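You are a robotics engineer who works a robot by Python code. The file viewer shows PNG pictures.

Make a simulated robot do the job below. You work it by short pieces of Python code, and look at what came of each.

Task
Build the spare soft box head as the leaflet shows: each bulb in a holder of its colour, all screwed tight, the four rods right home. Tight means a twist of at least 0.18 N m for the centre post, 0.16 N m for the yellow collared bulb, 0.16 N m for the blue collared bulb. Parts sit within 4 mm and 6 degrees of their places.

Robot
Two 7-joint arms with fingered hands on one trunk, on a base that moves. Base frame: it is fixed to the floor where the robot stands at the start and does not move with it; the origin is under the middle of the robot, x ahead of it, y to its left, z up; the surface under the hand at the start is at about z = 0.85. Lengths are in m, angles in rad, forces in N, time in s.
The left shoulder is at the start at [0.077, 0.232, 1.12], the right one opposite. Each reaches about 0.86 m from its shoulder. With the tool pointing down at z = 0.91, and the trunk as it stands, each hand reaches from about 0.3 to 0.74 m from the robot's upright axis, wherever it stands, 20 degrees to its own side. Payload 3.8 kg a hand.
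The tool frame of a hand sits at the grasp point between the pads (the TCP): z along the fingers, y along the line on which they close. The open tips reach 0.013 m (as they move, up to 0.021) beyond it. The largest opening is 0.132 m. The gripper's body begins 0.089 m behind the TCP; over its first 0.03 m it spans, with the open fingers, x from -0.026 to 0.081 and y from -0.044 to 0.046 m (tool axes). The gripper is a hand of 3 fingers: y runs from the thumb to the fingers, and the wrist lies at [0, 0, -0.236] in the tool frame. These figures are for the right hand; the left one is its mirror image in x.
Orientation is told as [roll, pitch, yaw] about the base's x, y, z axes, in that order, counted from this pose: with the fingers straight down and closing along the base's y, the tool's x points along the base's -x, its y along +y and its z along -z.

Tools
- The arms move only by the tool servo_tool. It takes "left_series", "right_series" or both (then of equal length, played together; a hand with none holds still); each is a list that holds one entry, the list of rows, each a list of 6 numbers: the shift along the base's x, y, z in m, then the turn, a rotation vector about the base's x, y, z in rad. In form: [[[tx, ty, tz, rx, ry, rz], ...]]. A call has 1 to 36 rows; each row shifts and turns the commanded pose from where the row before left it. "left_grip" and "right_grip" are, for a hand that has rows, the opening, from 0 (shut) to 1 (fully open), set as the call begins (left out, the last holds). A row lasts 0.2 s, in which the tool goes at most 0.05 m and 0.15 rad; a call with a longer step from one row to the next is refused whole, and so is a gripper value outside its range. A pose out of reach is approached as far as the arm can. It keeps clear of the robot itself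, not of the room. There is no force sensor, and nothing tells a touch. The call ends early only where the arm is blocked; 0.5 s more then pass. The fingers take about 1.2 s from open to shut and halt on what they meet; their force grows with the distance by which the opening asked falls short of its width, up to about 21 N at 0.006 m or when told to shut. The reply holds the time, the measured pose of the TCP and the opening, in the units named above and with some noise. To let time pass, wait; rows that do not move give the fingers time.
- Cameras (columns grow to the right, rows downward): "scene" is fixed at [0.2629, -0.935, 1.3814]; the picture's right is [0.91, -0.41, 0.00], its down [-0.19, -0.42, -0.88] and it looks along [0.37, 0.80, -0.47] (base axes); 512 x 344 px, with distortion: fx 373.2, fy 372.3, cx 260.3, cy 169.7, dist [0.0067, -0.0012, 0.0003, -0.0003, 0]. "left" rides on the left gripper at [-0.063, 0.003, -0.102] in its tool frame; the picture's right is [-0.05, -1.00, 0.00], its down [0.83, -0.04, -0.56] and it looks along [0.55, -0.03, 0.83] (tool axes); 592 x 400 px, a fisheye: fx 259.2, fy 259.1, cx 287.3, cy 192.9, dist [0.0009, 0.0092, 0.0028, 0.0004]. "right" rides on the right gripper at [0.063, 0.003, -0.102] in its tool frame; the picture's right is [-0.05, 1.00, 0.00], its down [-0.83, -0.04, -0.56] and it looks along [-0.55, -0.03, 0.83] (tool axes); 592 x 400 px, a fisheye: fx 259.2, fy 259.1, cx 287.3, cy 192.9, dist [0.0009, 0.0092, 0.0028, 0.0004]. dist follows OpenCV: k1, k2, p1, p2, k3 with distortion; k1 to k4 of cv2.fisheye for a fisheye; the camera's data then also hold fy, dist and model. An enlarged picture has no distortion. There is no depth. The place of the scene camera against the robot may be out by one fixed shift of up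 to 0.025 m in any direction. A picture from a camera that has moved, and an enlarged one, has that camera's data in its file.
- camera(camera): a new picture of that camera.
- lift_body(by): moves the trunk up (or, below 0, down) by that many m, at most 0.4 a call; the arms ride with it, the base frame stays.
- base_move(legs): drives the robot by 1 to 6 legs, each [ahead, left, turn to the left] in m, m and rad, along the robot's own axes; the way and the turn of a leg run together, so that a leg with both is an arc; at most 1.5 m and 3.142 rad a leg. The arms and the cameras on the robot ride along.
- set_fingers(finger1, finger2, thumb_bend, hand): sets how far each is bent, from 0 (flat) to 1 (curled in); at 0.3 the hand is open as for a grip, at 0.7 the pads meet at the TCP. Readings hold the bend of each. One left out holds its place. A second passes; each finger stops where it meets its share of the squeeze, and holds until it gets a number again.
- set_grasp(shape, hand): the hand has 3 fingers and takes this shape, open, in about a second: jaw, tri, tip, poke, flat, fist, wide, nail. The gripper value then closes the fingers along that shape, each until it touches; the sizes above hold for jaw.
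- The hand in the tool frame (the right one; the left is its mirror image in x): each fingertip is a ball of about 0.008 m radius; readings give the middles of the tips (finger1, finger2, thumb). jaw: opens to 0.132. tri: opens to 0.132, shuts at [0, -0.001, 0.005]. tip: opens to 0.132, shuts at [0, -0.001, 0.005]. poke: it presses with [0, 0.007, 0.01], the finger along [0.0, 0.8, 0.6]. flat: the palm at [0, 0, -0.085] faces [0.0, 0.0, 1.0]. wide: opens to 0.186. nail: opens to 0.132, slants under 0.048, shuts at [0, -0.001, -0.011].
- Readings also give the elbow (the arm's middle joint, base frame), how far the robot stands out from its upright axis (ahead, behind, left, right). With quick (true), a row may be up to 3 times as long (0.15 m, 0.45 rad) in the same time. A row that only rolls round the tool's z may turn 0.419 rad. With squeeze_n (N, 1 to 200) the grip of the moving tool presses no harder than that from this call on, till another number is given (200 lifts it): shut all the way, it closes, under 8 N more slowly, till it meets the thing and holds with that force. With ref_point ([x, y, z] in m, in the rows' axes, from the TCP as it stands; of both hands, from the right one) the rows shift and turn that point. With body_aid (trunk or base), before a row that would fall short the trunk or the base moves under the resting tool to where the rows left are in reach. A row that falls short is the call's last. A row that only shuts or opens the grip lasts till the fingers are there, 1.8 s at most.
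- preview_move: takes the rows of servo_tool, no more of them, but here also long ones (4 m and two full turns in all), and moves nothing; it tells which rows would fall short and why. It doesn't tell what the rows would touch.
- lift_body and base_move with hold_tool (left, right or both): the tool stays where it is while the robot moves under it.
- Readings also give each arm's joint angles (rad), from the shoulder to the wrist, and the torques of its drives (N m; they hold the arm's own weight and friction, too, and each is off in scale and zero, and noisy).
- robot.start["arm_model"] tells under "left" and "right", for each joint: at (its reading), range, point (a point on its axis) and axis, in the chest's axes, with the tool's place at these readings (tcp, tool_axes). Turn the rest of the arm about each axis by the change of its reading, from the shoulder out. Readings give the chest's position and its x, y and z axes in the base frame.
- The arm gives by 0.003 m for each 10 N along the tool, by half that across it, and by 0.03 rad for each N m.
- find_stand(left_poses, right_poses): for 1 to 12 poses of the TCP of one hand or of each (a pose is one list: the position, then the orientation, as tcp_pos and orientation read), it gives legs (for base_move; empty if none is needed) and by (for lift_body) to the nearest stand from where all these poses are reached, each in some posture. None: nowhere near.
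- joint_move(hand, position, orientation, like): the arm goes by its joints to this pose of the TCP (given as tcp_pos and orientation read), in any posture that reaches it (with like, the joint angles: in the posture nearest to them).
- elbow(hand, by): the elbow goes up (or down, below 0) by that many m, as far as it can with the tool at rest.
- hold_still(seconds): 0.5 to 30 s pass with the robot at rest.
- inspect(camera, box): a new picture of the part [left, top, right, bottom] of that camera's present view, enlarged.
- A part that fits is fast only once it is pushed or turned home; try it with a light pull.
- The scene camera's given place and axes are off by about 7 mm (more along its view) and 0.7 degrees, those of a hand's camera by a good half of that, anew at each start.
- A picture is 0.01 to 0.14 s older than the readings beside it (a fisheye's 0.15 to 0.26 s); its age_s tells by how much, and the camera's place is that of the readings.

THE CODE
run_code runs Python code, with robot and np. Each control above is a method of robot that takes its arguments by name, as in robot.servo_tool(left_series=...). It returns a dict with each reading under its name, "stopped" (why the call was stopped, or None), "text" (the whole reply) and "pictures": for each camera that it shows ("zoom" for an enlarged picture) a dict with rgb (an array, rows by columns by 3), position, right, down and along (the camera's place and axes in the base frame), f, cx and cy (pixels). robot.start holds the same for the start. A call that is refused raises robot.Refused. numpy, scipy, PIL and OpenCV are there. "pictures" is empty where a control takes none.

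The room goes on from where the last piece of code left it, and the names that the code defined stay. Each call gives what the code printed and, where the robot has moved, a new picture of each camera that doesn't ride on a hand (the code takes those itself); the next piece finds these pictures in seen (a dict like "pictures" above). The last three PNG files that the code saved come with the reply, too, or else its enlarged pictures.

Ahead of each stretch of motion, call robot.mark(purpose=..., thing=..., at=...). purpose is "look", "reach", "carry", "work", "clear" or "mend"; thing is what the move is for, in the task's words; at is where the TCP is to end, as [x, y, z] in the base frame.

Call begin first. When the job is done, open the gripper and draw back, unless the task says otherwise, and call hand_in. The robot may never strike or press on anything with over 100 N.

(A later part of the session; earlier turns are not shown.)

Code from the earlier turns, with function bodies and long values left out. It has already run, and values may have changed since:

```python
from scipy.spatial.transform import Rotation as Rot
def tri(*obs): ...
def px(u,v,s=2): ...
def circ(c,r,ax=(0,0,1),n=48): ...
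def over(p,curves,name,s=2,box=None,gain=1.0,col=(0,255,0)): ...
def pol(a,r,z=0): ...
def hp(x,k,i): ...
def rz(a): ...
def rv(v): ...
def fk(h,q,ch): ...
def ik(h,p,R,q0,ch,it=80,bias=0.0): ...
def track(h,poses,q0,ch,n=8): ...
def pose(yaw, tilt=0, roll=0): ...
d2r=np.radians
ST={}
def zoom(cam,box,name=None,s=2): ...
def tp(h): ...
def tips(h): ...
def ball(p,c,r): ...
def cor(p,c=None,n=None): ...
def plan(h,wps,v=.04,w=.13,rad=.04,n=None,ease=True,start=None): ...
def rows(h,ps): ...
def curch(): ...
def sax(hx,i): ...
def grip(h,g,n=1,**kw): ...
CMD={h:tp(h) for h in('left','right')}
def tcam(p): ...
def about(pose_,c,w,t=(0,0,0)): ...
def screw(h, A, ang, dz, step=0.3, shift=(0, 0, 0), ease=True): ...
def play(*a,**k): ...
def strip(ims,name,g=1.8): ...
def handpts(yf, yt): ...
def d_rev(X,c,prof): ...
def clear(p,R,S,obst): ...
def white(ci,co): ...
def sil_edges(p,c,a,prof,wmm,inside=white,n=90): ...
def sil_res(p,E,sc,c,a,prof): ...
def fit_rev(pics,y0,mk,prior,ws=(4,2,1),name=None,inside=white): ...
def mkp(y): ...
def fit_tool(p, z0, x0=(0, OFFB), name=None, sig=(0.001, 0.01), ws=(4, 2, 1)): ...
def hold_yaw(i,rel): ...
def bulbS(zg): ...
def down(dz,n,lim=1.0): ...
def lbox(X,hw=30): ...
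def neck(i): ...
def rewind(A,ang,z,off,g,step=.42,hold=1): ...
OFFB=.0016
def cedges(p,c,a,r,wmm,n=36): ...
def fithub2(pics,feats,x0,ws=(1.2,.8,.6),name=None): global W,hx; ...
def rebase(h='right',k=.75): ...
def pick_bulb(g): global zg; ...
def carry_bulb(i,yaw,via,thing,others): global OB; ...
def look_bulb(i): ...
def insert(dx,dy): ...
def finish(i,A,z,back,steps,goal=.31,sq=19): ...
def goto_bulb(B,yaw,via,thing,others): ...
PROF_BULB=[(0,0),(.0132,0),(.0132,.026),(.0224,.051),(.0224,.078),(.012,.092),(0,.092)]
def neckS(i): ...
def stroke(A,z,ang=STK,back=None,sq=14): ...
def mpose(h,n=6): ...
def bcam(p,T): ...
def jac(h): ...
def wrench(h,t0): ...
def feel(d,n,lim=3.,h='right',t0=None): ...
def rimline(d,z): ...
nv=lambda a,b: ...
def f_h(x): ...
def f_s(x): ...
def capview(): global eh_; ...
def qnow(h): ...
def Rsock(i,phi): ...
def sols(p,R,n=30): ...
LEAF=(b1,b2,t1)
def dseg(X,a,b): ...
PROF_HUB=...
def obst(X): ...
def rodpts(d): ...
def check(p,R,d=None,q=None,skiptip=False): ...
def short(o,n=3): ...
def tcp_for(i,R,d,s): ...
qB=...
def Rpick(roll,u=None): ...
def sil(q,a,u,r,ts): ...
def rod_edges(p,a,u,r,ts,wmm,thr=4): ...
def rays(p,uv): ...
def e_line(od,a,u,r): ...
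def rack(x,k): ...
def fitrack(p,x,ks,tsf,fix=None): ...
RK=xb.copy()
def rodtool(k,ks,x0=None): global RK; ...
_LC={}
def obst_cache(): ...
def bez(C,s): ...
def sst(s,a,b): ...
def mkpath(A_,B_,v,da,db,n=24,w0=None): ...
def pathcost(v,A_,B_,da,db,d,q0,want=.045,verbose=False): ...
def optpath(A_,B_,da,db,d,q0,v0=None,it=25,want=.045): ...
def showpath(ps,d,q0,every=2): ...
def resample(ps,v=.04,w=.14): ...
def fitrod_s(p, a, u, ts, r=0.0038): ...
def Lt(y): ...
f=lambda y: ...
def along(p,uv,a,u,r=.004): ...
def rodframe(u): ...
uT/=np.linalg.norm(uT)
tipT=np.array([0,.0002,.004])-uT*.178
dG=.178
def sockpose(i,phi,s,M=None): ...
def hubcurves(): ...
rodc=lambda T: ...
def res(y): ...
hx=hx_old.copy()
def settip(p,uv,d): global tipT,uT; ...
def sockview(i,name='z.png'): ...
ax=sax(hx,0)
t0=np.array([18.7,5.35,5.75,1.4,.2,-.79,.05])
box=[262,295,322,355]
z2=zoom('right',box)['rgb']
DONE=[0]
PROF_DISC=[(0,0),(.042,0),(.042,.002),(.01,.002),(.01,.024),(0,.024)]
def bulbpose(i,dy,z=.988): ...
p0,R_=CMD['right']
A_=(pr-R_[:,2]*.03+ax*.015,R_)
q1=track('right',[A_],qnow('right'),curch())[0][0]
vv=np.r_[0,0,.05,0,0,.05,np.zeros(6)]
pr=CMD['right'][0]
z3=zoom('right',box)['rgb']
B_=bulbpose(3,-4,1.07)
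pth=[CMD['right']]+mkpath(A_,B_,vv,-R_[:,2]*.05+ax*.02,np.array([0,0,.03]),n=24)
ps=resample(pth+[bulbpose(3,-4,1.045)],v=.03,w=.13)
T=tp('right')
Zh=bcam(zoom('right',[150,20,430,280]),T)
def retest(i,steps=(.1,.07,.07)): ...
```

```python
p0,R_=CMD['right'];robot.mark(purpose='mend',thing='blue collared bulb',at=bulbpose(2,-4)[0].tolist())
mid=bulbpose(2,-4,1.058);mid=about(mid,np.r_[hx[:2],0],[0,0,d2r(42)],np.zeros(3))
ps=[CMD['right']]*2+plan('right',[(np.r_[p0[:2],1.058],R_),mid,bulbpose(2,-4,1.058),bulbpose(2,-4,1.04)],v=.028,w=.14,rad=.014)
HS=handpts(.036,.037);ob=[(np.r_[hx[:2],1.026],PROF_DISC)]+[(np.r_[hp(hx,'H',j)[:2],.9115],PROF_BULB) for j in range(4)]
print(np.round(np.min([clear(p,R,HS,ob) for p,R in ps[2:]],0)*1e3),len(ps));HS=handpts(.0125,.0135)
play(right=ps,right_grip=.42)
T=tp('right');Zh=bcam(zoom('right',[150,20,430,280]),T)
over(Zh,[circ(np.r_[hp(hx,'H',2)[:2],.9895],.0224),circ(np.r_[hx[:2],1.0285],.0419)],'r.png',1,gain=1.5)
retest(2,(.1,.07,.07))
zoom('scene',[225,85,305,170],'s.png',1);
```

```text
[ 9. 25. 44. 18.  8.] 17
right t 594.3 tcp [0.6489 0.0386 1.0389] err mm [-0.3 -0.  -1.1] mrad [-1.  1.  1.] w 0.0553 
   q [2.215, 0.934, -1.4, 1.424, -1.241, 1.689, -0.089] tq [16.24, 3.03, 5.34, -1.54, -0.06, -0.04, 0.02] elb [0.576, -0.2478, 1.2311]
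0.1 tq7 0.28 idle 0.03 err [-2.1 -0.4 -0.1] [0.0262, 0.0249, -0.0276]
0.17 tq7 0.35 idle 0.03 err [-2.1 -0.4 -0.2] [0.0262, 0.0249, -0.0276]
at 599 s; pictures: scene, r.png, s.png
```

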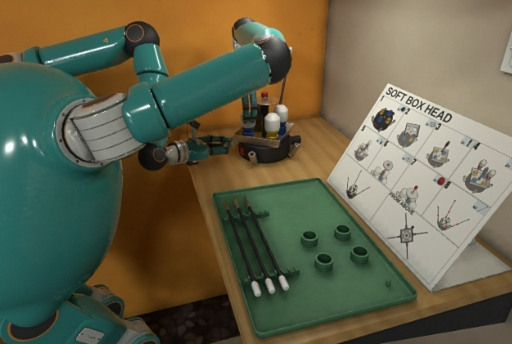

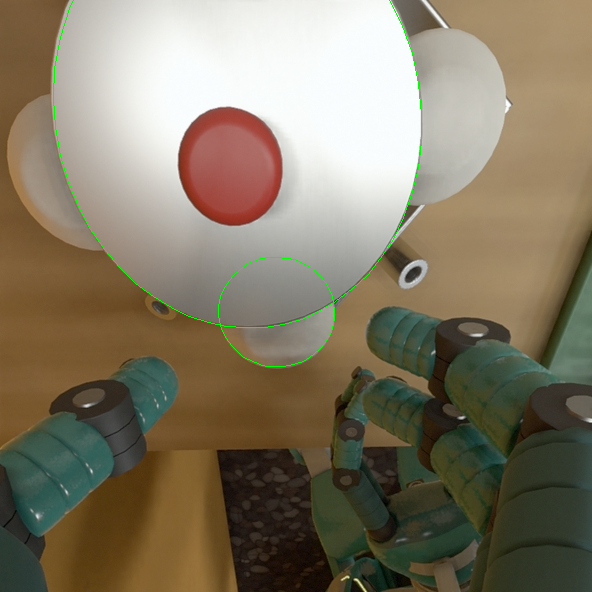

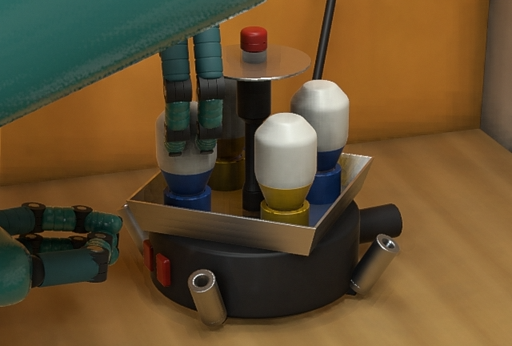

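```python
obst_cache();np.set_printoptions(precision=2)
for i,phis in((1,(-45,-35,-25)),(3,(25,35,45,60)),(2,(-110,-95,-80,-65))):
    for ph in phis:
        for s_ in(.02,-.042):
            p,R=sockpose(i,d2r(ph),s_);q,e,el=ik('right',p,R,qB[i],curch());print(i,ph,s_,q,round(e,4),short(check(p,R,dG,q,True)))
np.set_printoptions(precision=4)
RK[0]=.0008;RK[2]=-1.713;ur=rack(RK,4)[1];Rk=Rpick(d2r(20));RODOFF=np.array([0,.0004,.0036])
def pickpose(k,back=0.,al=.134):
    a,u=rack(RK,k);return a+u*al-Rk@RODOFF-Rk[:,2]*back,Rk
p0,R_=CMD['right'];A_=(np.r_[p0[:2],1.05],R_);B_=pickpose(3,.012)
pth=mkpath(A_,B_,np.r_[.05,.03,.09,.04,-.04,.07,np.zeros(6)],np.array([0,-.01,.04]),-Rk[:,2]*.07,n=30);showpath(pth,None,qnow('right'),3)
```

```text
1 -45 0.02 [ 1.82  1.15 -1.21  2.13 -2.15  0.47 -1.18] 0.0001 larm 67 wall 75 hub 76
1 -45 -0.042 [ 1.65  1.18 -1.2   2.11 -2.2   0.38 -1.28] 0.0 hub 40 larm 40 pan 48
1 -35 0.02 [ 1.83  1.14 -1.2   1.98 -1.45  0.45 -1.85] 0.0001 wall 75 hub 76 larm 85
1 -35 -0.042 [ 1.68  1.17 -1.2   1.97 -1.37  0.39 -2.07] 0.0 hub 30 pan 48 larm 69
1 -25 0.02 [ 1.77  1.07 -1.08  1.81 -1.06  0.67 -2.27] 0.0001 wall 75 hub 75 pan 91
1 -25 -0.042 [ 1.62  1.09 -1.06  1.8  -1.03  0.66 -2.44] 0.0 hub 24 pan 48 table 72
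3 25 0.02 [ 2.17  1.19 -1.68  1.78 -2.35  1.6   0.49] 0.0 hub 74 leaf 89 pan 90
3 25 -0.042 [ 2.1   1.11 -1.71  1.83 -2.4   1.64  0.64] 0.0 hub 23 pan 46 table 73
3 35 0.02 [ 2.14  1.31 -1.67  1.92 -2.47  1.45  0.51] 0.0 hub 73 leaf 89 pan 90
3 35 -0.042 [ 2.07  1.22 -1.71  1.96 -2.55  1.51  0.66] 0.0 hub 29 pan 46 table 73
3 45 0.02 [ 2.09  1.43 -1.66  2.01 -2.6   1.27  0.54] 0.0 hub 73 leaf 87 pan 90
3 45 -0.042 [ 2.02  1.33 -1.71  2.06 -2.71  1.35  0.69] 0.0001 hub 39 pan 45 table 74
3 60 0.02 [ 1.85  1.58 -1.49  2.07 -2.83  0.96  0.56] 0.0002 hub 73 leaf 79 pan 90
3 60 -0.042 [ 1.16  1.35 -0.69  2.09 -2.83  1.12  0.23] 0.0186 hub 42 pan 45 table 74
2 -110 0.02 [ 1.88  1.74 -1.97  1.9   0.48  1.32  2.01] 0.0 larm 38 hub 76 pan 91
2 -110 -0.042 [ 1.78  1.56 -1.99  1.75  0.53  1.36  1.88] 0.0 larm 29 table 41 hub 44
2 -95 0.02 [ 1.96  1.63 -1.94  1.73  0.31  1.48  2.16] 0.0 larm 39 hub 76 pan 91
2 -95 -0.042 [ 1.86  1.46 -1.96  1.58  0.34  1.5   2.04] 0.0001 larm 30 hub 44 pan 48
2 -80 0.02 [ 2.01  1.5  -1.91  1.57  0.16  1.65  2.24] 0.0 larm 39 hub 76 leaf 88
2 -80 -0.042 [ 1.92  1.34 -1.94  1.41  0.18  1.67  2.13] 0.0 larm 30 hub 44 leaf 45
2 -65 0.02 [ 2.07  1.36 -1.89  1.43  0.03  1.83  2.29] 0.0 larm 40 hub 76 leaf 88
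2 -65 -0.042 [ 1.97  1.21 -1.92  1.27  0.02  1.84  2.18] 0.0001 larm 30 hub 44 leaf 45
0 [0.65 0.04 1.05] tip [0.65 0.04 1.05] [ 2.21  0.93 -1.4   1.41 -1.24  1.69  0.07] 0.0 hub 8 pan 99 larm 100
3 [0.65 0.02 1.06] tip [0.65 0.02 1.06] [ 2.23  0.98 -1.39  1.44 -1.22  1.72  0.08] 0.0 hub 21 larm 104 pan 113
6 [ 0.64 -0.02  1.07] tip [ 0.64 -0.02  1.07] [ 2.22  1.08 -1.39  1.53 -1.18  1.74  0.17] 0.0 hub 32 larm 101 pan 116
9 [ 0.64 -0.07  1.06] tip [ 0.64 -0.07  1.06] [ 2.21  1.22 -1.41  1.64 -1.14  1.76  0.3 ] 0.0 hub 56 larm 102 pan 115
12 [ 0.63 -0.12  1.05] tip [ 0.63 -0.12  1.05] [ 2.19  1.37 -1.43  1.74 -1.1   1.76  0.46] 0.0 hub 85 larm 113 pan 123
15 [ 0.62 -0.18  1.03] tip [ 0.62 -0.18  1.03] [ 2.16  1.53 -1.47  1.83 -1.06  1.75  0.61] 0.0 hub 122 larm 135 table 140
18 [ 0.6  -0.23  1.01] tip [ 0.6  -0.23  1.01] [ 2.11  1.7  -1.51  1.92 -1.04  1.73  0.74] 0.0 table 118 larm 164 hub 172
21 [ 0.58 -0.29  0.99] tip [ 0.58 -0.29  0.99] [ 2.05  1.87 -1.56  1.99 -1.05  1.7   0.82] 0.0 table 90 leaf 192 larm 195
24 [ 0.56 -0.33  0.95] tip [ 0.56 -0.33  0.95] [ 1.98  2.02 -1.63  2.05 -1.07  1.64  0.85] 0.0 table 58 leaf 188 larm 223
27 [ 0.54 -0.37  0.92] tip [ 0.54 -0.37  0.92] [ 1.92  2.12 -1.7   2.09 -1.11  1.55  0.84] 0.0 table 24 leaf 186 larm 241
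30 [ 0.52 -0.38  0.89] tip [ 0.52 -0.38  0.89] [ 1.86  2.15 -1.78  2.13 -1.17  1.44  0.82] 0.0 table -10 leaf 187 larm 246
at 599 s; pictures: none, as the robot has not moved
```

```python
A_=(np.r_[p0[:2],1.056],R_)
robot.mark(purpose='clear',thing='blue collared bulb',at=A_[0].tolist())
play(right=[CMD['right']]*2+plan('right',[A_],v=.028),right_grip=.42,show=False)
pth=mkpath(A_,B_,np.r_[.05,.03,.09,.04,-.04,.07,np.zeros(6)],np.array([0,-.02,.035]),-Rk[:,2]*.07,n=40)
robot.mark(purpose='reach',thing='rod',at=pickpose(3)[0].tolist())
ps=resample(pth,v=.04,w=.14);print(len(ps));play(right=ps,right_grip=.09,squeeze_n=16);print(ST['right_fingertips'])
v,uu=rodtool(3,(3,2,1))
Sh=zoom('scene',[215,25,335,170],'s.png')
```

```text
16
right t 605.6 tcp [ 0.5189 -0.3826  0.8849] err mm [-0.5 -2.  -0.7] mrad [ 1. -2. -2.] w 0.0107 
   q [1.864, 2.187, -1.745, 2.145, -1.155, 1.464, 0.815] tq [3.29, 1.85, 5.03, -0.16, 0.18, 0.17, 0.09] elb [0.3656, -0.5589, 1.2023]
[[0.0116, 0.014, 0.0052], [-0.0118, 0.0141, 0.0045], [0.0003, -0.0141, 0.0035]]
[-0.0012  0.8716 -1.7113  0.0038  0.026 ] 50 7.123986750060419e-05
rod in tool [ 0.     -0.0014  0.0136] [ 1.     -0.0028 -0.0021]
at 608 s; pictures: scene, rb.png, s.png
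```

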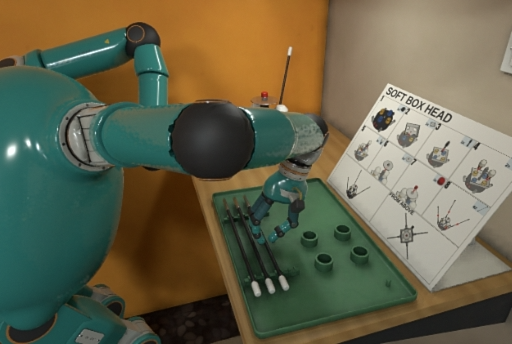

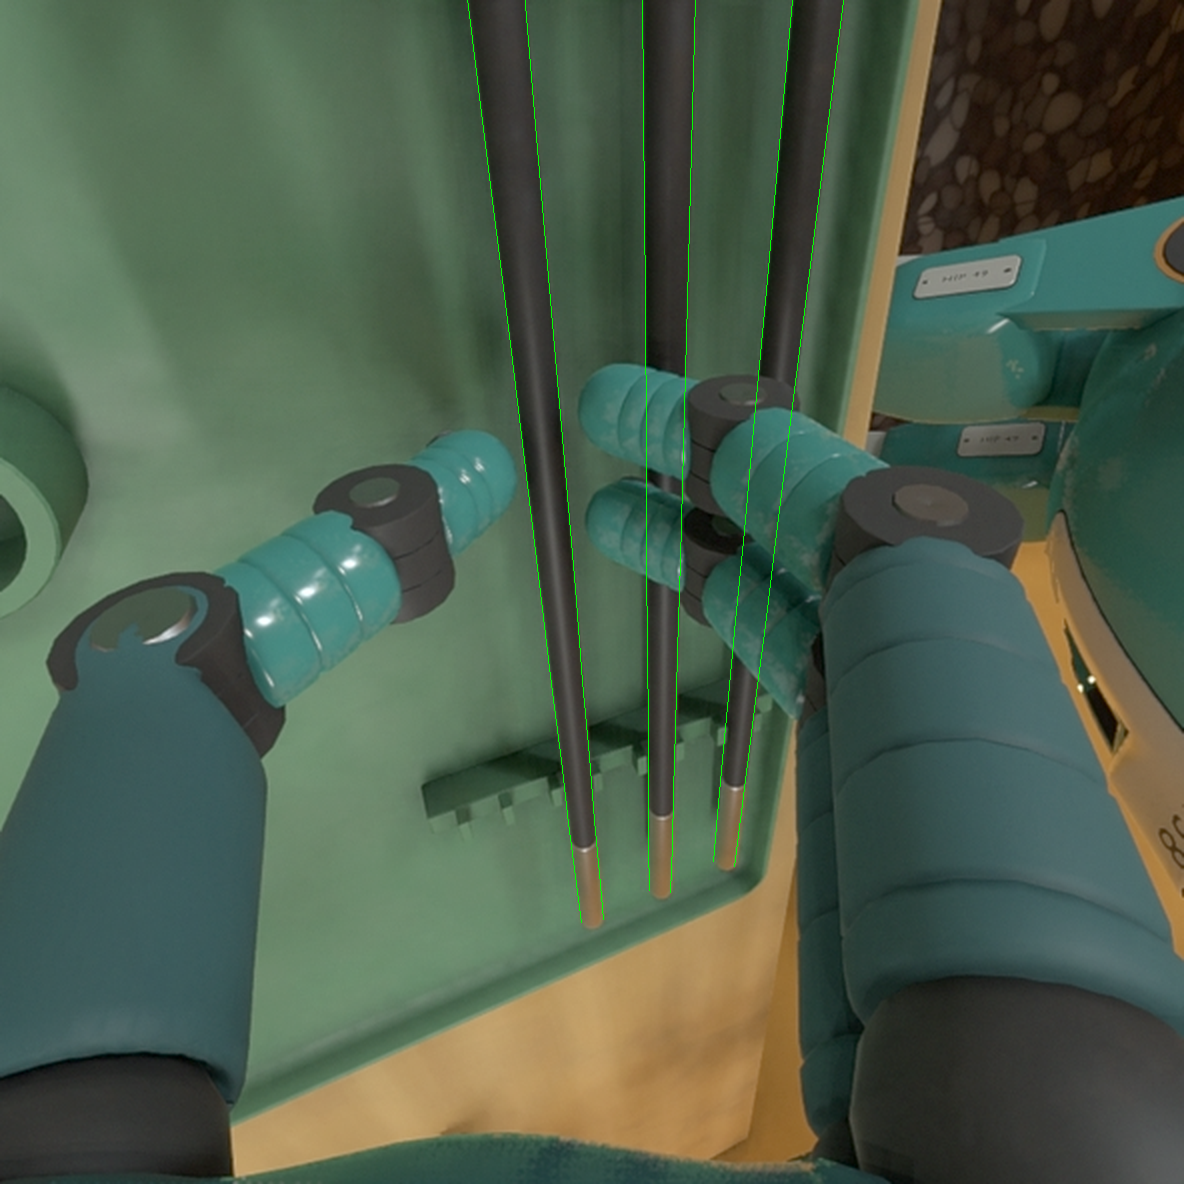

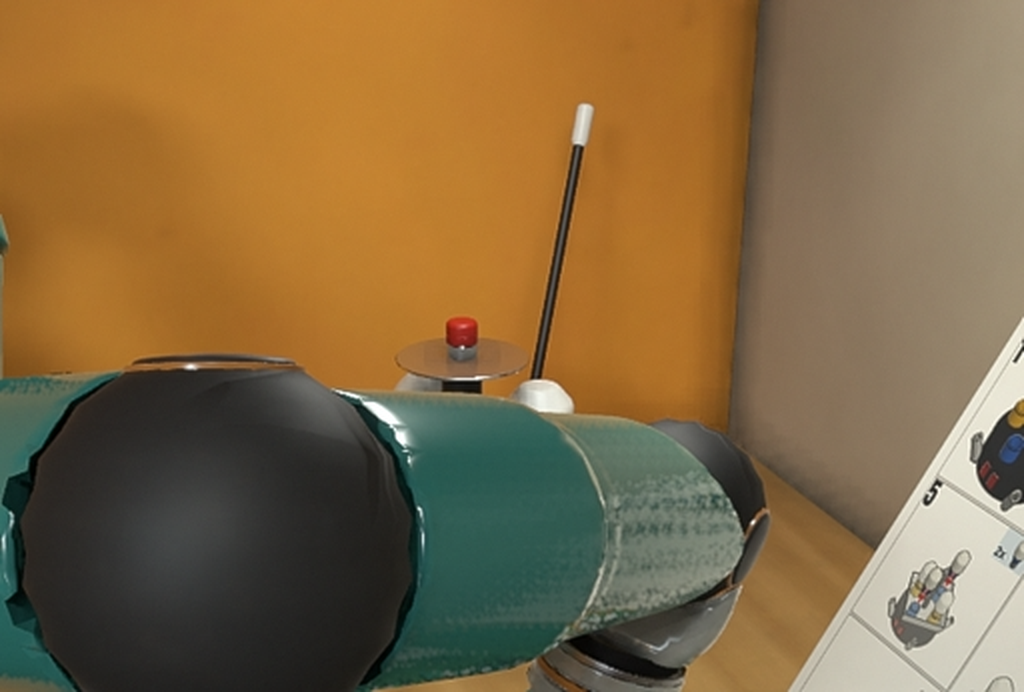

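```python
def takerod(v,uu,tipuv):
    global dG,tipT,uT
    pz=tcam(zoom('right',[150,40,430,380]));dG=-along(pz,tipuv,v,uu);print('d',dG)
    p0,R_=CMD['right'];t0=np.array(ST['right_joint torques'])
    play(right=plan('right',[(p0+R_@(v-RODOFF)*np.array([1,1,1]),R_)],v=.005),show=False);print(wrench('right',t0)[:3])
    grip('right',0,n=3,squeeze_n=7,show=False);grip('right',0,n=1,squeeze_n=200);print(ST['right_fingertips'])
    uT=np.array([1,-.014,-.003]);uT/=np.linalg.norm(uT);tipT=np.array([0,.0002,.004])-uT*dG
    strip([zoom('right',[220,140,350,250])['rgb'],zoom('right',[255,295,325,365])['rgb']],'z.png',1.5)
takerod(v,uu,(592,928))
p0,R_=CMD['right'];A_=(p0+[0,0,.025],R_);PH=d2r(-33);B_=sockpose(1,PH,.012);obst_cache()
da=np.array([0,0,.12]);db=sax(hx,1)*.08
print(np.degrees(Rot.from_matrix(B_[1]@A_[1].T).as_rotvec()),np.degrees(Rot.from_matrix(B_[1]@A_[1].T).magnitude()))
showpath(mkpath(A_,B_,np.r_[.15,0,.2,.15,.1,.3,np.zeros(6)],da,db),dG,qnow('right'))
```

```text
d 0.18226972729930122
[ 0.1771 -0.0325  0.9833]
right t 613.1 tcp [ 0.5168 -0.3802  0.8762] err mm [-0.9  0.2  0.6] mrad [ 1. -2. -2.] w 0.0038 
   q [1.85, 2.175, -1.759, 2.147, -1.166, 1.435, 0.817] tq [3.66, 1.93, 4.88, -0.38, 0.24, 0.24, 0.06] elb [0.371, -0.5592, 1.202]
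[[0.0118, 0.0092, 0.0052], [-0.0116, 0.011, 0.0051], [0.0003, -0.0086, 0.004]]
[ -10.2178   75.7689 -119.4834] 141.85064805636742
0 [ 0.52 -0.38  0.9 ] tip [ 0.54 -0.2   0.9 ] [ 1.88  2.2  -1.7   2.14 -1.13  1.52  0.82] 0.0 table 5 larm 125 self 176
2 [ 0.53 -0.36  0.95] tip [ 0.56 -0.18  0.95] [ 1.95  2.17 -1.58  2.1  -1.04  1.68  0.91] 0.0 table 57 larm 108 self 170
4 [ 0.55 -0.32  1.01] tip [ 0.6  -0.14  1.  ] [ 2.01  2.01 -1.47  1.96 -0.9   1.82  1.12] 0.0 larm 99 table 111 hub 129
6 [ 0.58 -0.26  1.06] tip [ 0.65 -0.1   1.05] [ 2.07  1.8  -1.41  1.74 -0.76  1.93  1.4 ] 0.0 hub 79 self 97 pan 117
8 [ 0.6  -0.2   1.11] tip [ 0.71 -0.05  1.08] [ 2.14  1.59 -1.4   1.49 -0.63  1.97  1.7 ] 0.0 hub 59 self 64 pan 134
10 [ 0.62 -0.13  1.15] tip [ 0.75 -0.02  1.09] [ 2.19  1.43 -1.42  1.29 -0.49  1.92  2.01] 0.0 hub 62 self 88 pan 149
12 [ 0.63 -0.07  1.17] tip [0.78 0.01 1.09] [ 2.22  1.34 -1.45  1.23 -0.37  1.77  2.33] 0.0 hub 63 pan 148 self 155
14 [ 0.63 -0.    1.18] tip [0.77 0.03 1.08] [ 2.24  1.33 -1.48  1.31 -0.29  1.49  2.64] 0.0 hub 45 larm 114 pan 133
16 [0.61 0.06 1.18] tip [0.74 0.05 1.05] [ 2.26  1.33 -1.53  1.5  -0.26  1.15  2.92] 0.0 hub 14 larm 83 pan 107
18 [0.59 0.11 1.16] tip [0.7  0.07 1.02] [ 2.55  1.29 -1.96  1.69 -0.02  0.78  2.97] 0.0 hub -8 pan 74 larm 88
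20 [0.57 0.15 1.14] tip [0.65 0.09 0.98] [ 2.66  1.2  -2.12  1.84  0.2   0.47  2.97] 0.0 hub -3 pan 38 larm 101
22 [0.56 0.17 1.1 ] tip [0.62 0.11 0.94] [ 2.59  1.14 -2.08  1.93  0.28  0.25  2.97] 0.0 hub 29 pan 33 wall 82
24 [0.56 0.18 1.07] tip [0.62 0.11 0.91] [ 2.48  1.14 -2.02  1.95  0.28  0.18  2.91] 0.0 hub 23 pan 35 table 50
at 613 s; pictures: scene, z.png
```

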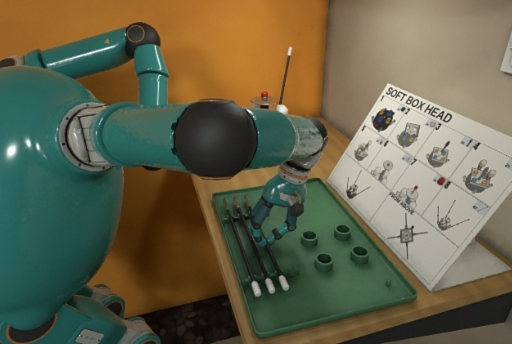

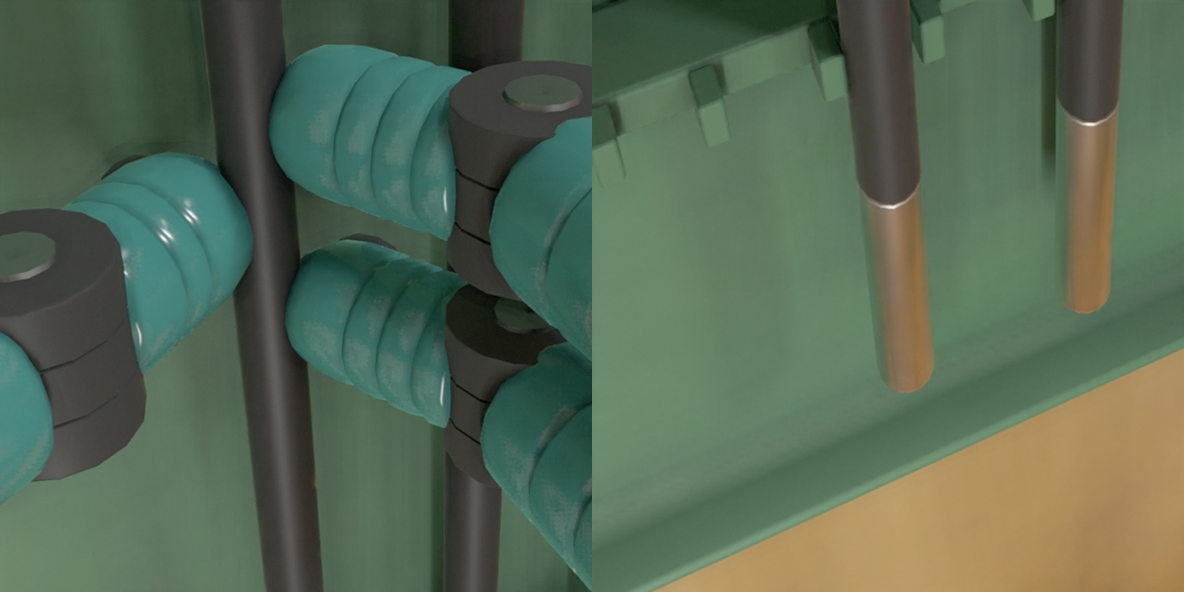

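```python
T=tp('right');pz=bcam(zoom('right',[150,40,430,380]),T)
x=fitrack(pz,RK,(2,1),lambda j:np.r_[.003,.008,np.linspace(.165,.205,8)]);print('rack z',x[1],'tcp',T[0])
a,u=rack(x,3);X=a+u*((T[0]-a)@u);print((X-T[0])@T[1])
Sz=zoom('scene',[248,214,288,250]);a,u=rack(RK,3)
over(Sz,[ball(Sz,t,.008) for t in tips('right')]+list(sil(cor(Sz),a,u,.0038,np.linspace(.05,.22,5))),'s.png',2,gain=1.4)
```

```text
[ 0.0009  0.8715 -1.7102  0.0038  0.026 ] 38 5.672566432719122e-05
rack z 0.8715486976203899 tcp [ 0.5168 -0.3802  0.8762]
[0.     0.0011 0.0053]
at 617 s; pictures: s.png
```

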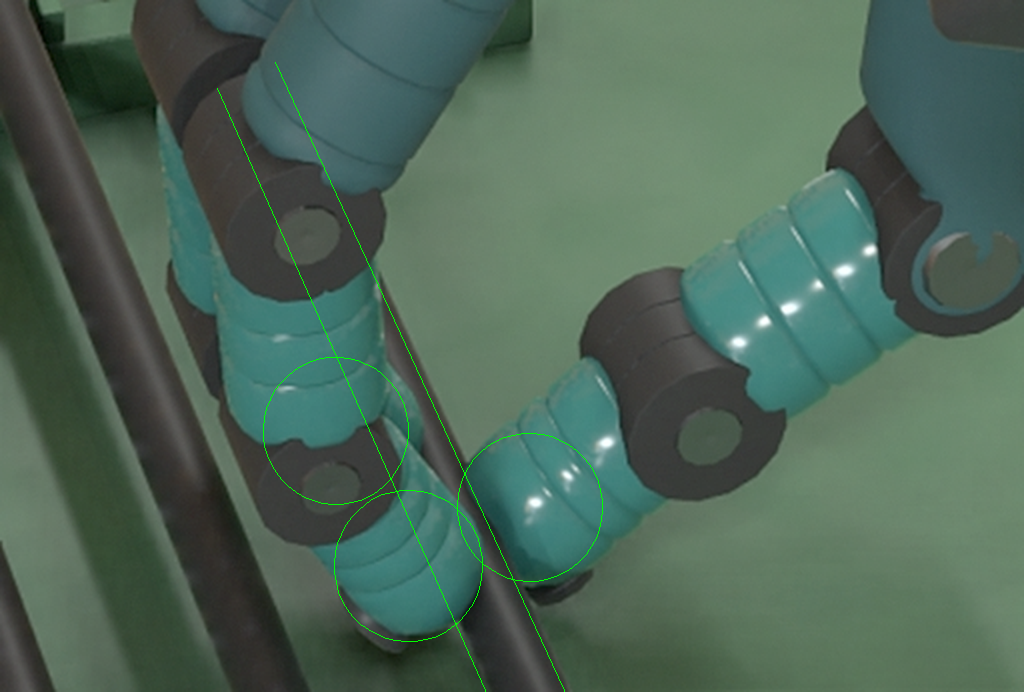

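```python
from scipy.spatial.transform import Slerp
def jbase(A_,B_,qa,qb):
    ch=curch();qa=ik('right',*A_,qa,ch)[0];qb=ik('right',*B_,qb,ch)[0];us=np.linspace(0,1,21);Rs=[fk('right',qa+(qb-qa)*u,ch)[1] for u in us]
    e0=Rot.from_matrix(A_[1]@Rs[0].T).as_rotvec();e1=Rot.from_matrix(B_[1]@Rs[-1].T).as_rotvec()
    print('joints',qa.round(2),qb.round(2));return Slerp(us,Rot.from_matrix([rv(e0*(1-u)+e1*u)@R for u,R in zip(us,Rs)]))
JB=[None]
def mkpath(A_,B_,v,da,db,n=24,w0=None):
    s=np.linspace(0,1,n+1);C=[A_[0],A_[0]+da,(A_[0]+B_[0])/2+v[:3],(A_[0]+B_[0])/2+v[3:6],B_[0]+db,B_[0]];Pp=bez(C,s);u=sst(s,.04,.97)
    if JB[0] is None: w=Rot.from_matrix(B_[1]@A_[1].T).as_rotvec();Rb=[rv(w*x)@A_[1] for x in u]
    else: Rb=JB[0](u).as_matrix()
    return [(Pp[k],rv(v[6:9]*np.sin(np.pi*u[k])+v[9:12]*np.sin(2*np.pi*u[k]))@Rb[k]) for k in range(n+1)]
tipT=np.array([0,.0002,.005])-uT*dG;PH=d2r(-33);B_=sockpose(1,PH,.012)
JB[0]=jbase(A_,B_,qnow('right'),[1.83,1.14,-1.2,1.98,-1.45,.45,-1.85])
v1s=optpath(A_,B_,da,db,dG,qnow('right'),np.r_[.12,-.05,.15,.12,.1,.33,np.zeros(6)],want=.055)
showpath(mkpath(A_,B_,v1s,da,db),dG,qnow('right'))
```

```text
joints [ 1.88  2.2  -1.7   2.14 -1.13  1.52  0.82] [ 1.83  1.15 -1.15  1.96 -1.33  0.5  -1.98]
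cost 0.2164310164916967 [ 0.1385 -0.0561  0.1696  0.043   0.1593  0.4336  0.1229  0.0979  0.0473  0.0788 -0.3049  0.0496]
0 [ 0.52 -0.38  0.9 ] tip [ 0.54 -0.2   0.9 ] [ 1.88  2.2  -1.7   2.14 -1.13  1.52  0.82] 0.0 table 5 larm 125 self 176
2 [ 0.53 -0.37  0.95] tip [ 0.55 -0.19  0.96] [ 1.95  2.19 -1.58  2.12 -1.05  1.67  0.86] 0.0 table 56 larm 107 self 172
4 [ 0.55 -0.33  1.01] tip [ 0.53 -0.15  1.03] [ 2.06  2.14 -1.45  2.11 -1.    1.73  0.8 ] 0.0 larm 91 table 104 self 167
6 [ 0.57 -0.27  1.06] tip [ 0.49 -0.11  1.1 ] [ 2.19  2.07 -1.33  2.11 -0.98  1.7   0.62] 0.0 larm 77 torso 144 table 150
8 [ 0.58 -0.21  1.12] tip [ 0.44 -0.09  1.14] [ 2.29  1.94 -1.25  2.08 -0.97  1.62  0.34] 0.0 larm 70 torso 90 self 175
10 [ 0.59 -0.14  1.17] tip [ 0.41 -0.09  1.17] [ 2.33  1.74 -1.21  1.94 -0.94  1.57 -0.01] 0.0 torso 61 larm 68 self 166
12 [ 0.59 -0.07  1.2 ] tip [ 0.41 -0.09  1.2 ] [ 2.32  1.52 -1.17  1.72 -0.84  1.55 -0.38] 0.0 torso 61 larm 82 hub 159
14 [0.59 0.   1.22] tip [ 0.43 -0.08  1.2 ] [ 2.26  1.35 -1.12  1.58 -0.77  1.48 -0.72] 0.0 torso 73 larm 77 self 168
16 [0.58 0.07 1.22] tip [ 0.45 -0.05  1.14] [ 2.17  1.26 -1.04  1.6  -0.8   1.29 -1.06] 0.0 larm 47 torso 97 wall 137
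18 [0.56 0.12 1.2 ] tip [0.51 0.01 1.06] [ 2.06  1.21 -0.99  1.74 -0.96  1.04 -1.38] 0.0 larm 43 wall 93 hub 136
20 [0.56 0.16 1.16] tip [0.57 0.07 1.  ] [ 1.95  1.16 -0.98  1.87 -1.17  0.81 -1.67] 0.0 larm 60 hub 60 pan 70
22 [0.55 0.18 1.11] tip [0.61 0.11 0.95] [ 1.84  1.12 -1.02  1.94 -1.34  0.64 -1.86] 0.0 hub 40 pan 43 wall 75
24 [0.56 0.18 1.07] tip [0.62 0.11 0.91] [ 1.75  1.12 -1.04  1.95 -1.39  0.57 -1.95] 0.0 hub 22 pan 34 table 50
at 617 s; pictures: none, as the robot has not moved
```

```python
def obst(X):
    o={};c=np.r_[hx[:2],.853];o['hub']=d_rev(X,c,PROF_HUB)
    Y=(X-c)@rz(hx[2]+np.pi/4);q=np.maximum(np.c_[np.abs(Y[:,0])-.075,np.abs(Y[:,1])-.075,Y[:,2]-.084],0);o['pan']=np.linalg.norm(q,axis=1)
    o['spig']=dseg(X,c+[0,0,.03],c+pol(hx[2],.125,.03))-.016
    o['wall']=np.minimum((.317-.107*(X[:,0]-.49)-X[:,1])*.994,1.03+.107*X[:,1]-X[:,0])
    o['table']=np.where(X[:,0]>.40+.14*X[:,1],X[:,2]-np.where(X[:,1]<-.15,.878,.854),9)
    b1,b2,t1=LEAF;u=(b2-b1);L1=np.linalg.norm(u);u=u/L1;v=t1-b1;L2=np.linalg.norm(v);v=v/L2;Q=X-b1
    o['leaf']=np.linalg.norm(Q-np.outer(np.clip(Q@u,0,L1),u)-np.outer(np.clip(Q@v,0,L2),v),axis=1)
    t,Rt,pt=_LC['v']
    o['larm']=np.min([dseg(X,pt[1],pt[3])-.06,dseg(X,pt[3],pt[4])-.06,dseg(X,pt[4],pt[5])-.055,dseg(X,pt[5],t-Rt[:,2]*.04)-.05,dseg(X,t-Rt[:,2]*.13,t+Rt@[-.07,0,-.11])-.025],0)-LM[0]
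    cp,cR=curch();o['torso']=dseg(X,cp-cR[:,2]*.3,cp+cR[:,2]*.05)-.2
    for i in DONE:o['rod%d'%i]=dseg(X,hp(hx,'M',i),hp(hx,'M',i)+sax(hx,i)*.29)-.007
    return o
LM=[.03]
v1b=optpath(A_,B_,da,db,dG,qnow('right'),v1s+np.r_[.04,0,.03,.05,0,.03,np.zeros(6)],want=.055,it=30);LM=[0]
pth=mkpath(A_,B_,v1b,da,db,n=48);showpath(pth,dG,qnow('right'),3)
```

```text
cost 0.1832549518568114 [ 0.5338 -0.296  -0.0002  0.1454  0.446   0.4058  0.3607 -0.3278 -0.1486 -0.1845 -0.2926  0.0997]
0 [ 0.52 -0.38  0.9 ] tip [ 0.54 -0.2   0.9 ] [ 1.88  2.2  -1.7   2.14 -1.13  1.52  0.82] 0.0 table 5 larm 125 self 176
3 [ 0.54 -0.38  0.93] tip [ 0.56 -0.2   0.93] [ 1.92  2.17 -1.63  2.07 -1.09  1.63  0.82] 0.0 table 37 larm 124 self 174
6 [ 0.58 -0.37  0.96] tip [ 0.59 -0.19  0.97] [ 1.97  2.11 -1.57  1.97 -1.1   1.67  0.74] 0.0 table 66 larm 126 pan 164
9 [ 0.63 -0.35  0.99] tip [ 0.61 -0.17  1.  ] [ 2.03  2.04 -1.51  1.91 -1.17  1.63  0.61] 0.0 table 90 larm 124 hub 144
12 [ 0.68 -0.31  1.02] tip [ 0.61 -0.14  1.03] [ 2.08  1.98 -1.46  1.91 -1.27  1.53  0.44] 0.0 leaf 98 larm 116 hub 121
15 [ 0.72 -0.26  1.05] tip [ 0.61 -0.12  1.04] [ 2.12  1.92 -1.42  1.93 -1.37  1.38  0.25] 0.0 leaf 64 larm 103 hub 104
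18 [ 0.74 -0.2   1.08] tip [ 0.6  -0.09  1.04] [ 2.14  1.83 -1.38  1.93 -1.42  1.24  0.04] 0.0 leaf 55 larm 90 hub 92
21 [ 0.75 -0.13  1.11] tip [ 0.59 -0.06  1.05] [ 2.15  1.73 -1.35  1.87 -1.38  1.09 -0.21] 0.0 leaf 77 larm 84 hub 84
24 [ 0.75 -0.05  1.14] tip [ 0.58 -0.03  1.07] [ 2.13  1.62 -1.31  1.81 -1.27  0.94 -0.47] 0.0 hub 74 larm 85 pan 133
27 [0.73 0.02 1.16] tip [0.57 0.01 1.07] [ 2.09  1.52 -1.26  1.78 -1.18  0.77 -0.7 ] 0.0 hub 71 larm 89 pan 128
30 [0.7  0.09 1.18] tip [0.57 0.06 1.06] [ 2.05  1.41 -1.21  1.79 -1.18  0.63 -0.9 ] 0.0 hub 81 larm 94 pan 118
33 [0.66 0.14 1.18] tip [0.57 0.09 1.03] [ 2.03  1.3  -1.19  1.8  -1.25  0.54 -1.09] 0.0 hub 74 larm 101 pan 107
36 [0.63 0.17 1.17] tip [0.58 0.11 1.01] [ 2.02  1.2  -1.17  1.82 -1.3   0.53 -1.32] 0.0 hub 65 wall 72 pan 92
39 [0.59 0.19 1.15] tip [0.6  0.13 0.99] [ 1.99  1.14 -1.14  1.84 -1.32  0.54 -1.58] 0.0 wall 54 hub 58 pan 75
42 [0.57 0.2  1.13] tip [0.61 0.13 0.96] [ 1.94  1.11 -1.13  1.87 -1.32  0.56 -1.79] 0.0 hub 51 wall 55 pan 58
45 [0.56 0.19 1.1 ] tip [0.62 0.12 0.94] [ 1.88  1.12 -1.13  1.92 -1.33  0.55 -1.92] 0.0 hub 42 pan 45 wall 67
48 [0.56 0.18 1.07] tip [0.62 0.11 0.91] [ 1.82  1.14 -1.14  1.96 -1.34  0.51 -1.97] 0.0 hub 22 pan 34 table 50
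at 617 s; pictures: none, as the robot has not moved
```

```python
def carry(pth,i):
    p0,R_=CMD['right'];lift=[(p0+[0,0,z_],R_) for z_ in(.004,.013)];ps=lift+resample([lift[-1]]+pth,v=.038,w=.135);print(len(ps))
    for k in range(0,1):
        t=robot.preview_move(right_series=[rows('right',ps[:36])])['text'];print(t.splitlines()[0])
        if not t.startswith('every row'):print(t);return
    robot.mark(purpose='carry',thing='rod',at=sockpose(i,PH,-.04)[0].tolist());play(right=ps);print(ST['right_fingertips']);return True
if carry(pth,1):
    Rt3=sockview(1);T=tp('right')
    Lz=zoom('left',lbox(hp(hx,'M',1)+sax(hx,1)*.008,24));over(Lz,[circ(hp(hx,'M',1),.0097,sax(hx,1)),circ(T[0]+T[1]@tipT,.004,T[1]@uT)],'l.png',2,gain=1.6)
```

```text
36
every row is in reach
right t 627.1 tcp [0.5593 0.1757 1.0711] err mm [-1.3 -1.   1.3] mrad [ 5. -2.  3.] w 0.0041 
   q [1.819, 1.145, -1.14, 1.963, -1.346, 0.503, -1.969] tq [13.92, 4.12, 6.77, 0.08, 0.13, -0.82, 0.03] elb [0.5891, -0.3348, 1.1428]
[[0.0115, 0.0092, 0.0042], [-0.0124, 0.0093, 0.0061], [0.0003, -0.0086, 0.004]]
mouth - tip in tool [-0.0133  0.0006  0.0003] axis in tool [ 0.9999 -0.0104  0.0023] rod [ 0.9999 -0.014  -0.003 ]
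at 629 s; pictures: scene, z.png, l.png
```

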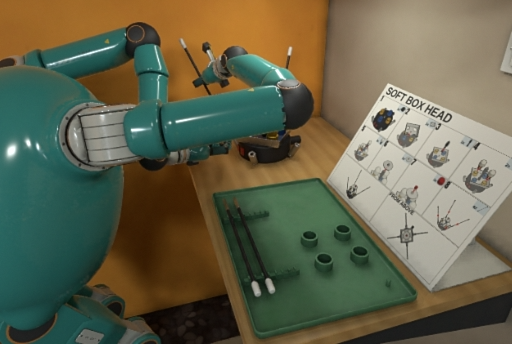

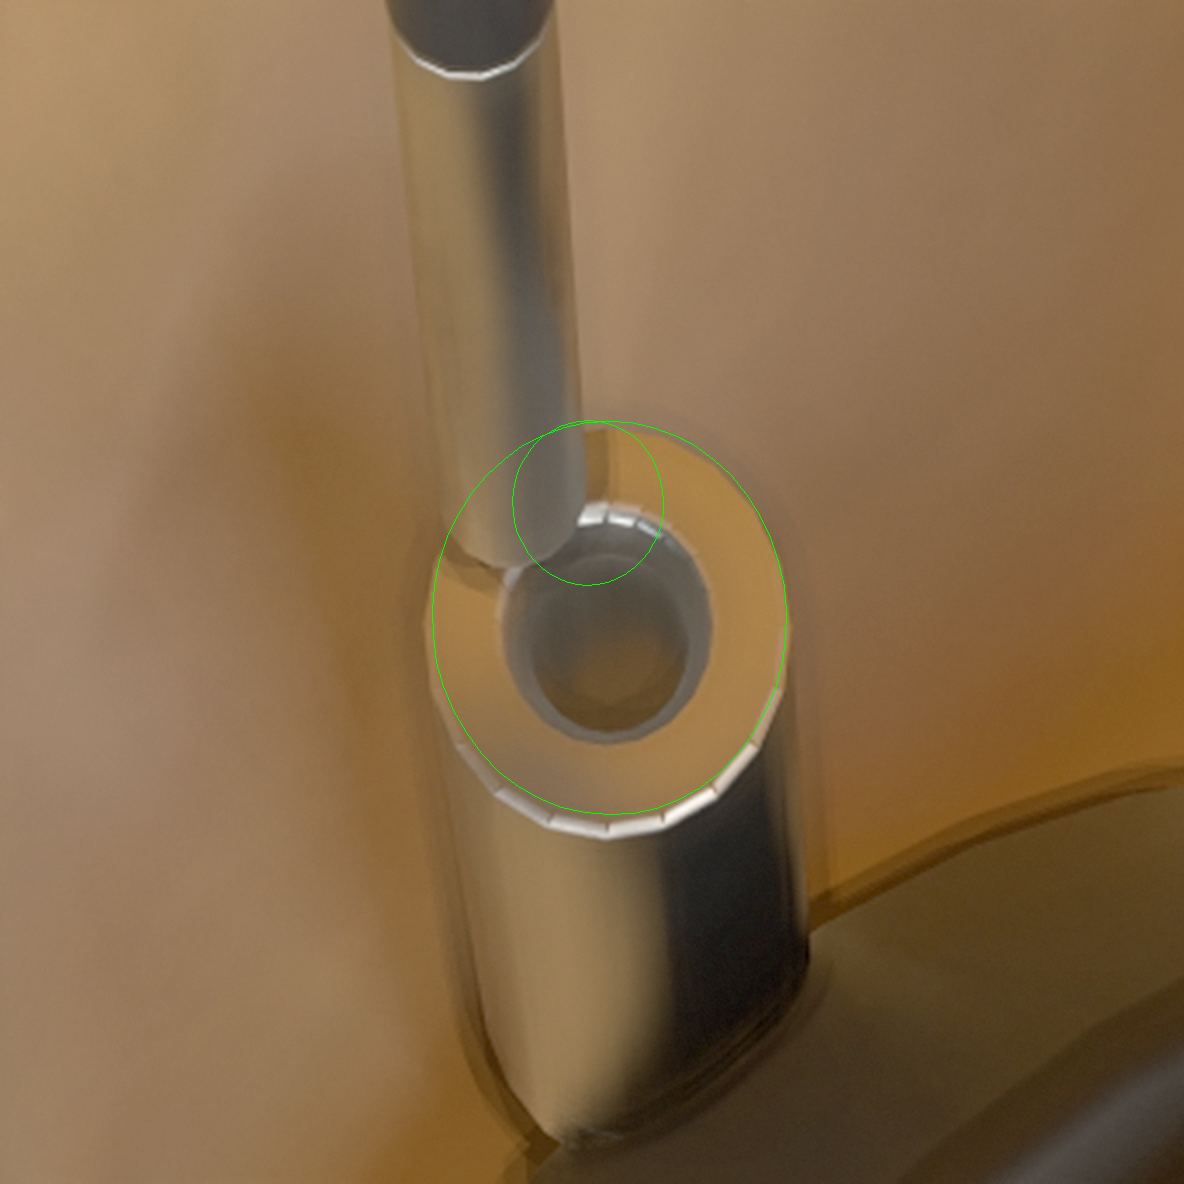

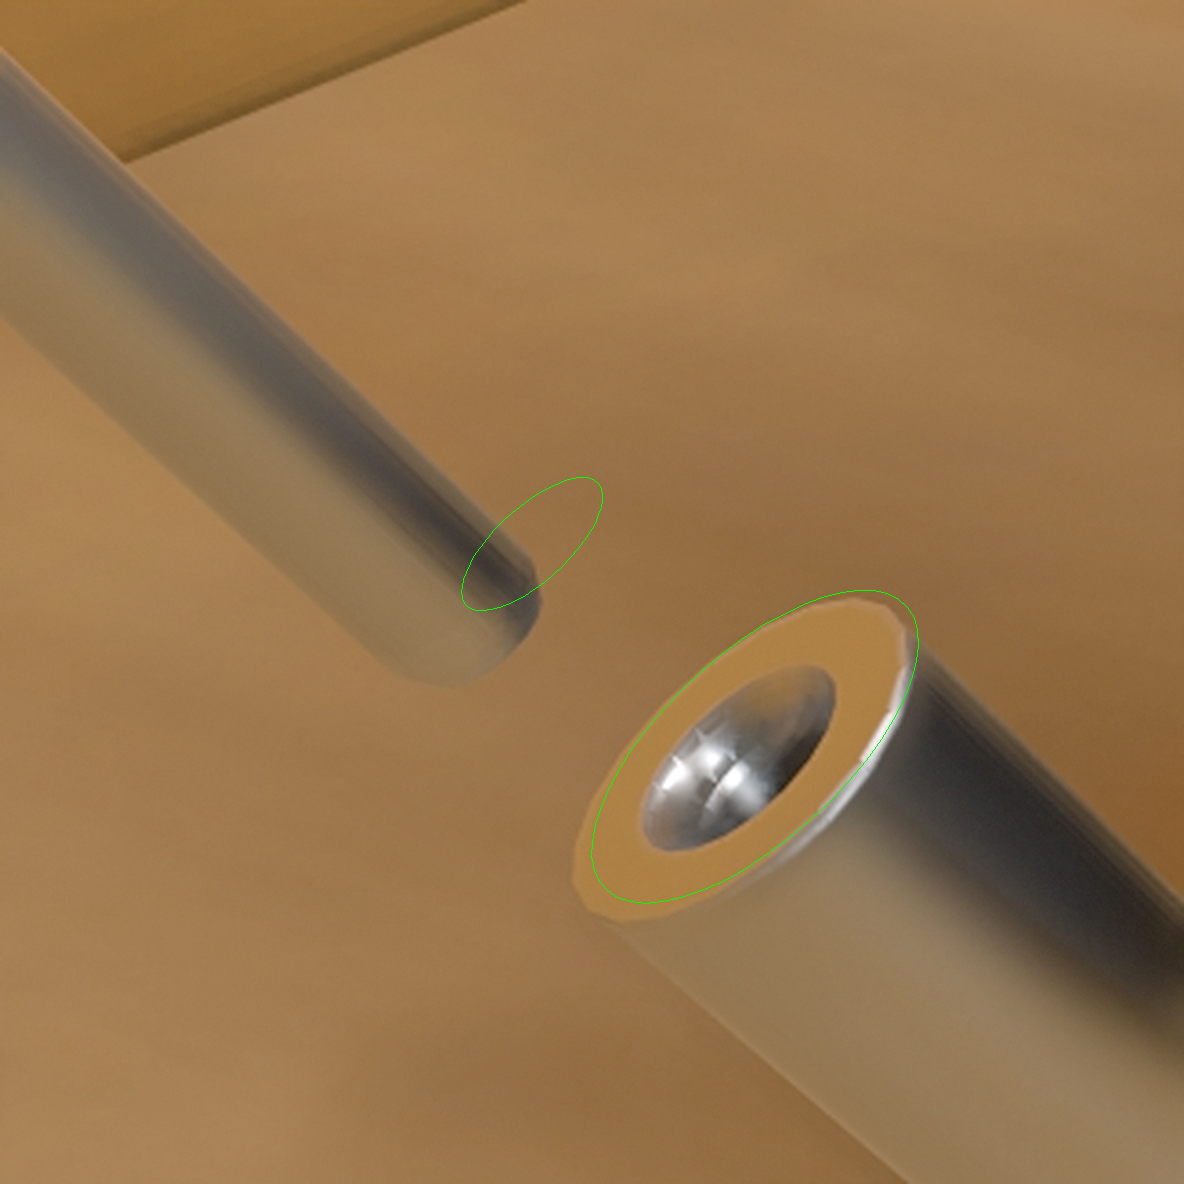

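```python
Rb=bcam(Rt3,T)
Xt,r1=tri((cor(Rb),*px(511,488)),(cor(Lz),*px(470,622)));Xm,r2=tri((cor(Rb),*px(607,623)),(cor(Lz),*px(739,758)))
print('tip tool',(Xt-T[0])@T[1],r1,'mouth-tip',(Xm-Xt)@T[1],r2,Xm-hp(hx,'M',1))
def realign(i,Xt,Xm,T,s,g=np.array([0,.0002,.005])):
    # rod's tip Xt and mouth Xm as seen; new commanded pose with the tip s above the mouth
    global tipT,uT
    tipT=(Xt-T[0])@T[1];uT=g-tipT;uT/=np.linalg.norm(uT);ax=sax(hx,i);u=T[1]@uT
    w=np.cross(u,ax);Rn=rv(w)@T[1];pn=Xm+ax*s-Rn@tipT;print('turn mrad',np.round(w*1e3),'shift',np.round((pn-T[0])@T[1]*1e3,1))
    return CMD['right'][0]+pn-T[0],rv(w)@CMD['right'][1]
ax=sax(hx,1);B_=realign(1,Xt,Xm,T,.003)
play(right=plan('right',[(B_[0]+ax*.004,B_[1]),B_],v=.004,w=.02,rad=.002));t0=np.array(ST['right_joint torques'])
Rt3=sockview(1);T=tp('right')
Lz=zoom('left',lbox(hp(hx,'M',1)+sax(hx,1)*.008,24));over(Lz,[],'l.png',1,gain=1.6)
```

```text
tip tool [-0.1823 -0.0016  0.0067] [0.0004, 0.0004] mouth-tip [-0.0133  0.0045 -0.0009] [0.0006, 0.0006] [-0.0005 -0.0002 -0.0002]
turn mrad [ -8. -21.   5.] shift [-10.3   0.7   1.2]
right t 631.8 tcp [0.5638 0.1727 1.062 ] err mm [-0.9 -1.7  1.5] mrad [ 1. -3. -4.] w 0.0041 
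   q [1.808, 1.147, -1.148, 1.96, -1.36, 0.508, -1.988] tq [14.16, 4.3, 6.59, -0.06, -0.01, -0.94, 0.12] elb [0.586, -0.338, 1.1402]
mouth - tip in tool [-0.0026  0.0005  0.0019] axis in tool [ 0.9998  0.0077 -0.0158] rod [ 0.9999  0.0098 -0.0095]
at 633 s; pictures: scene, z.png, l.png
```

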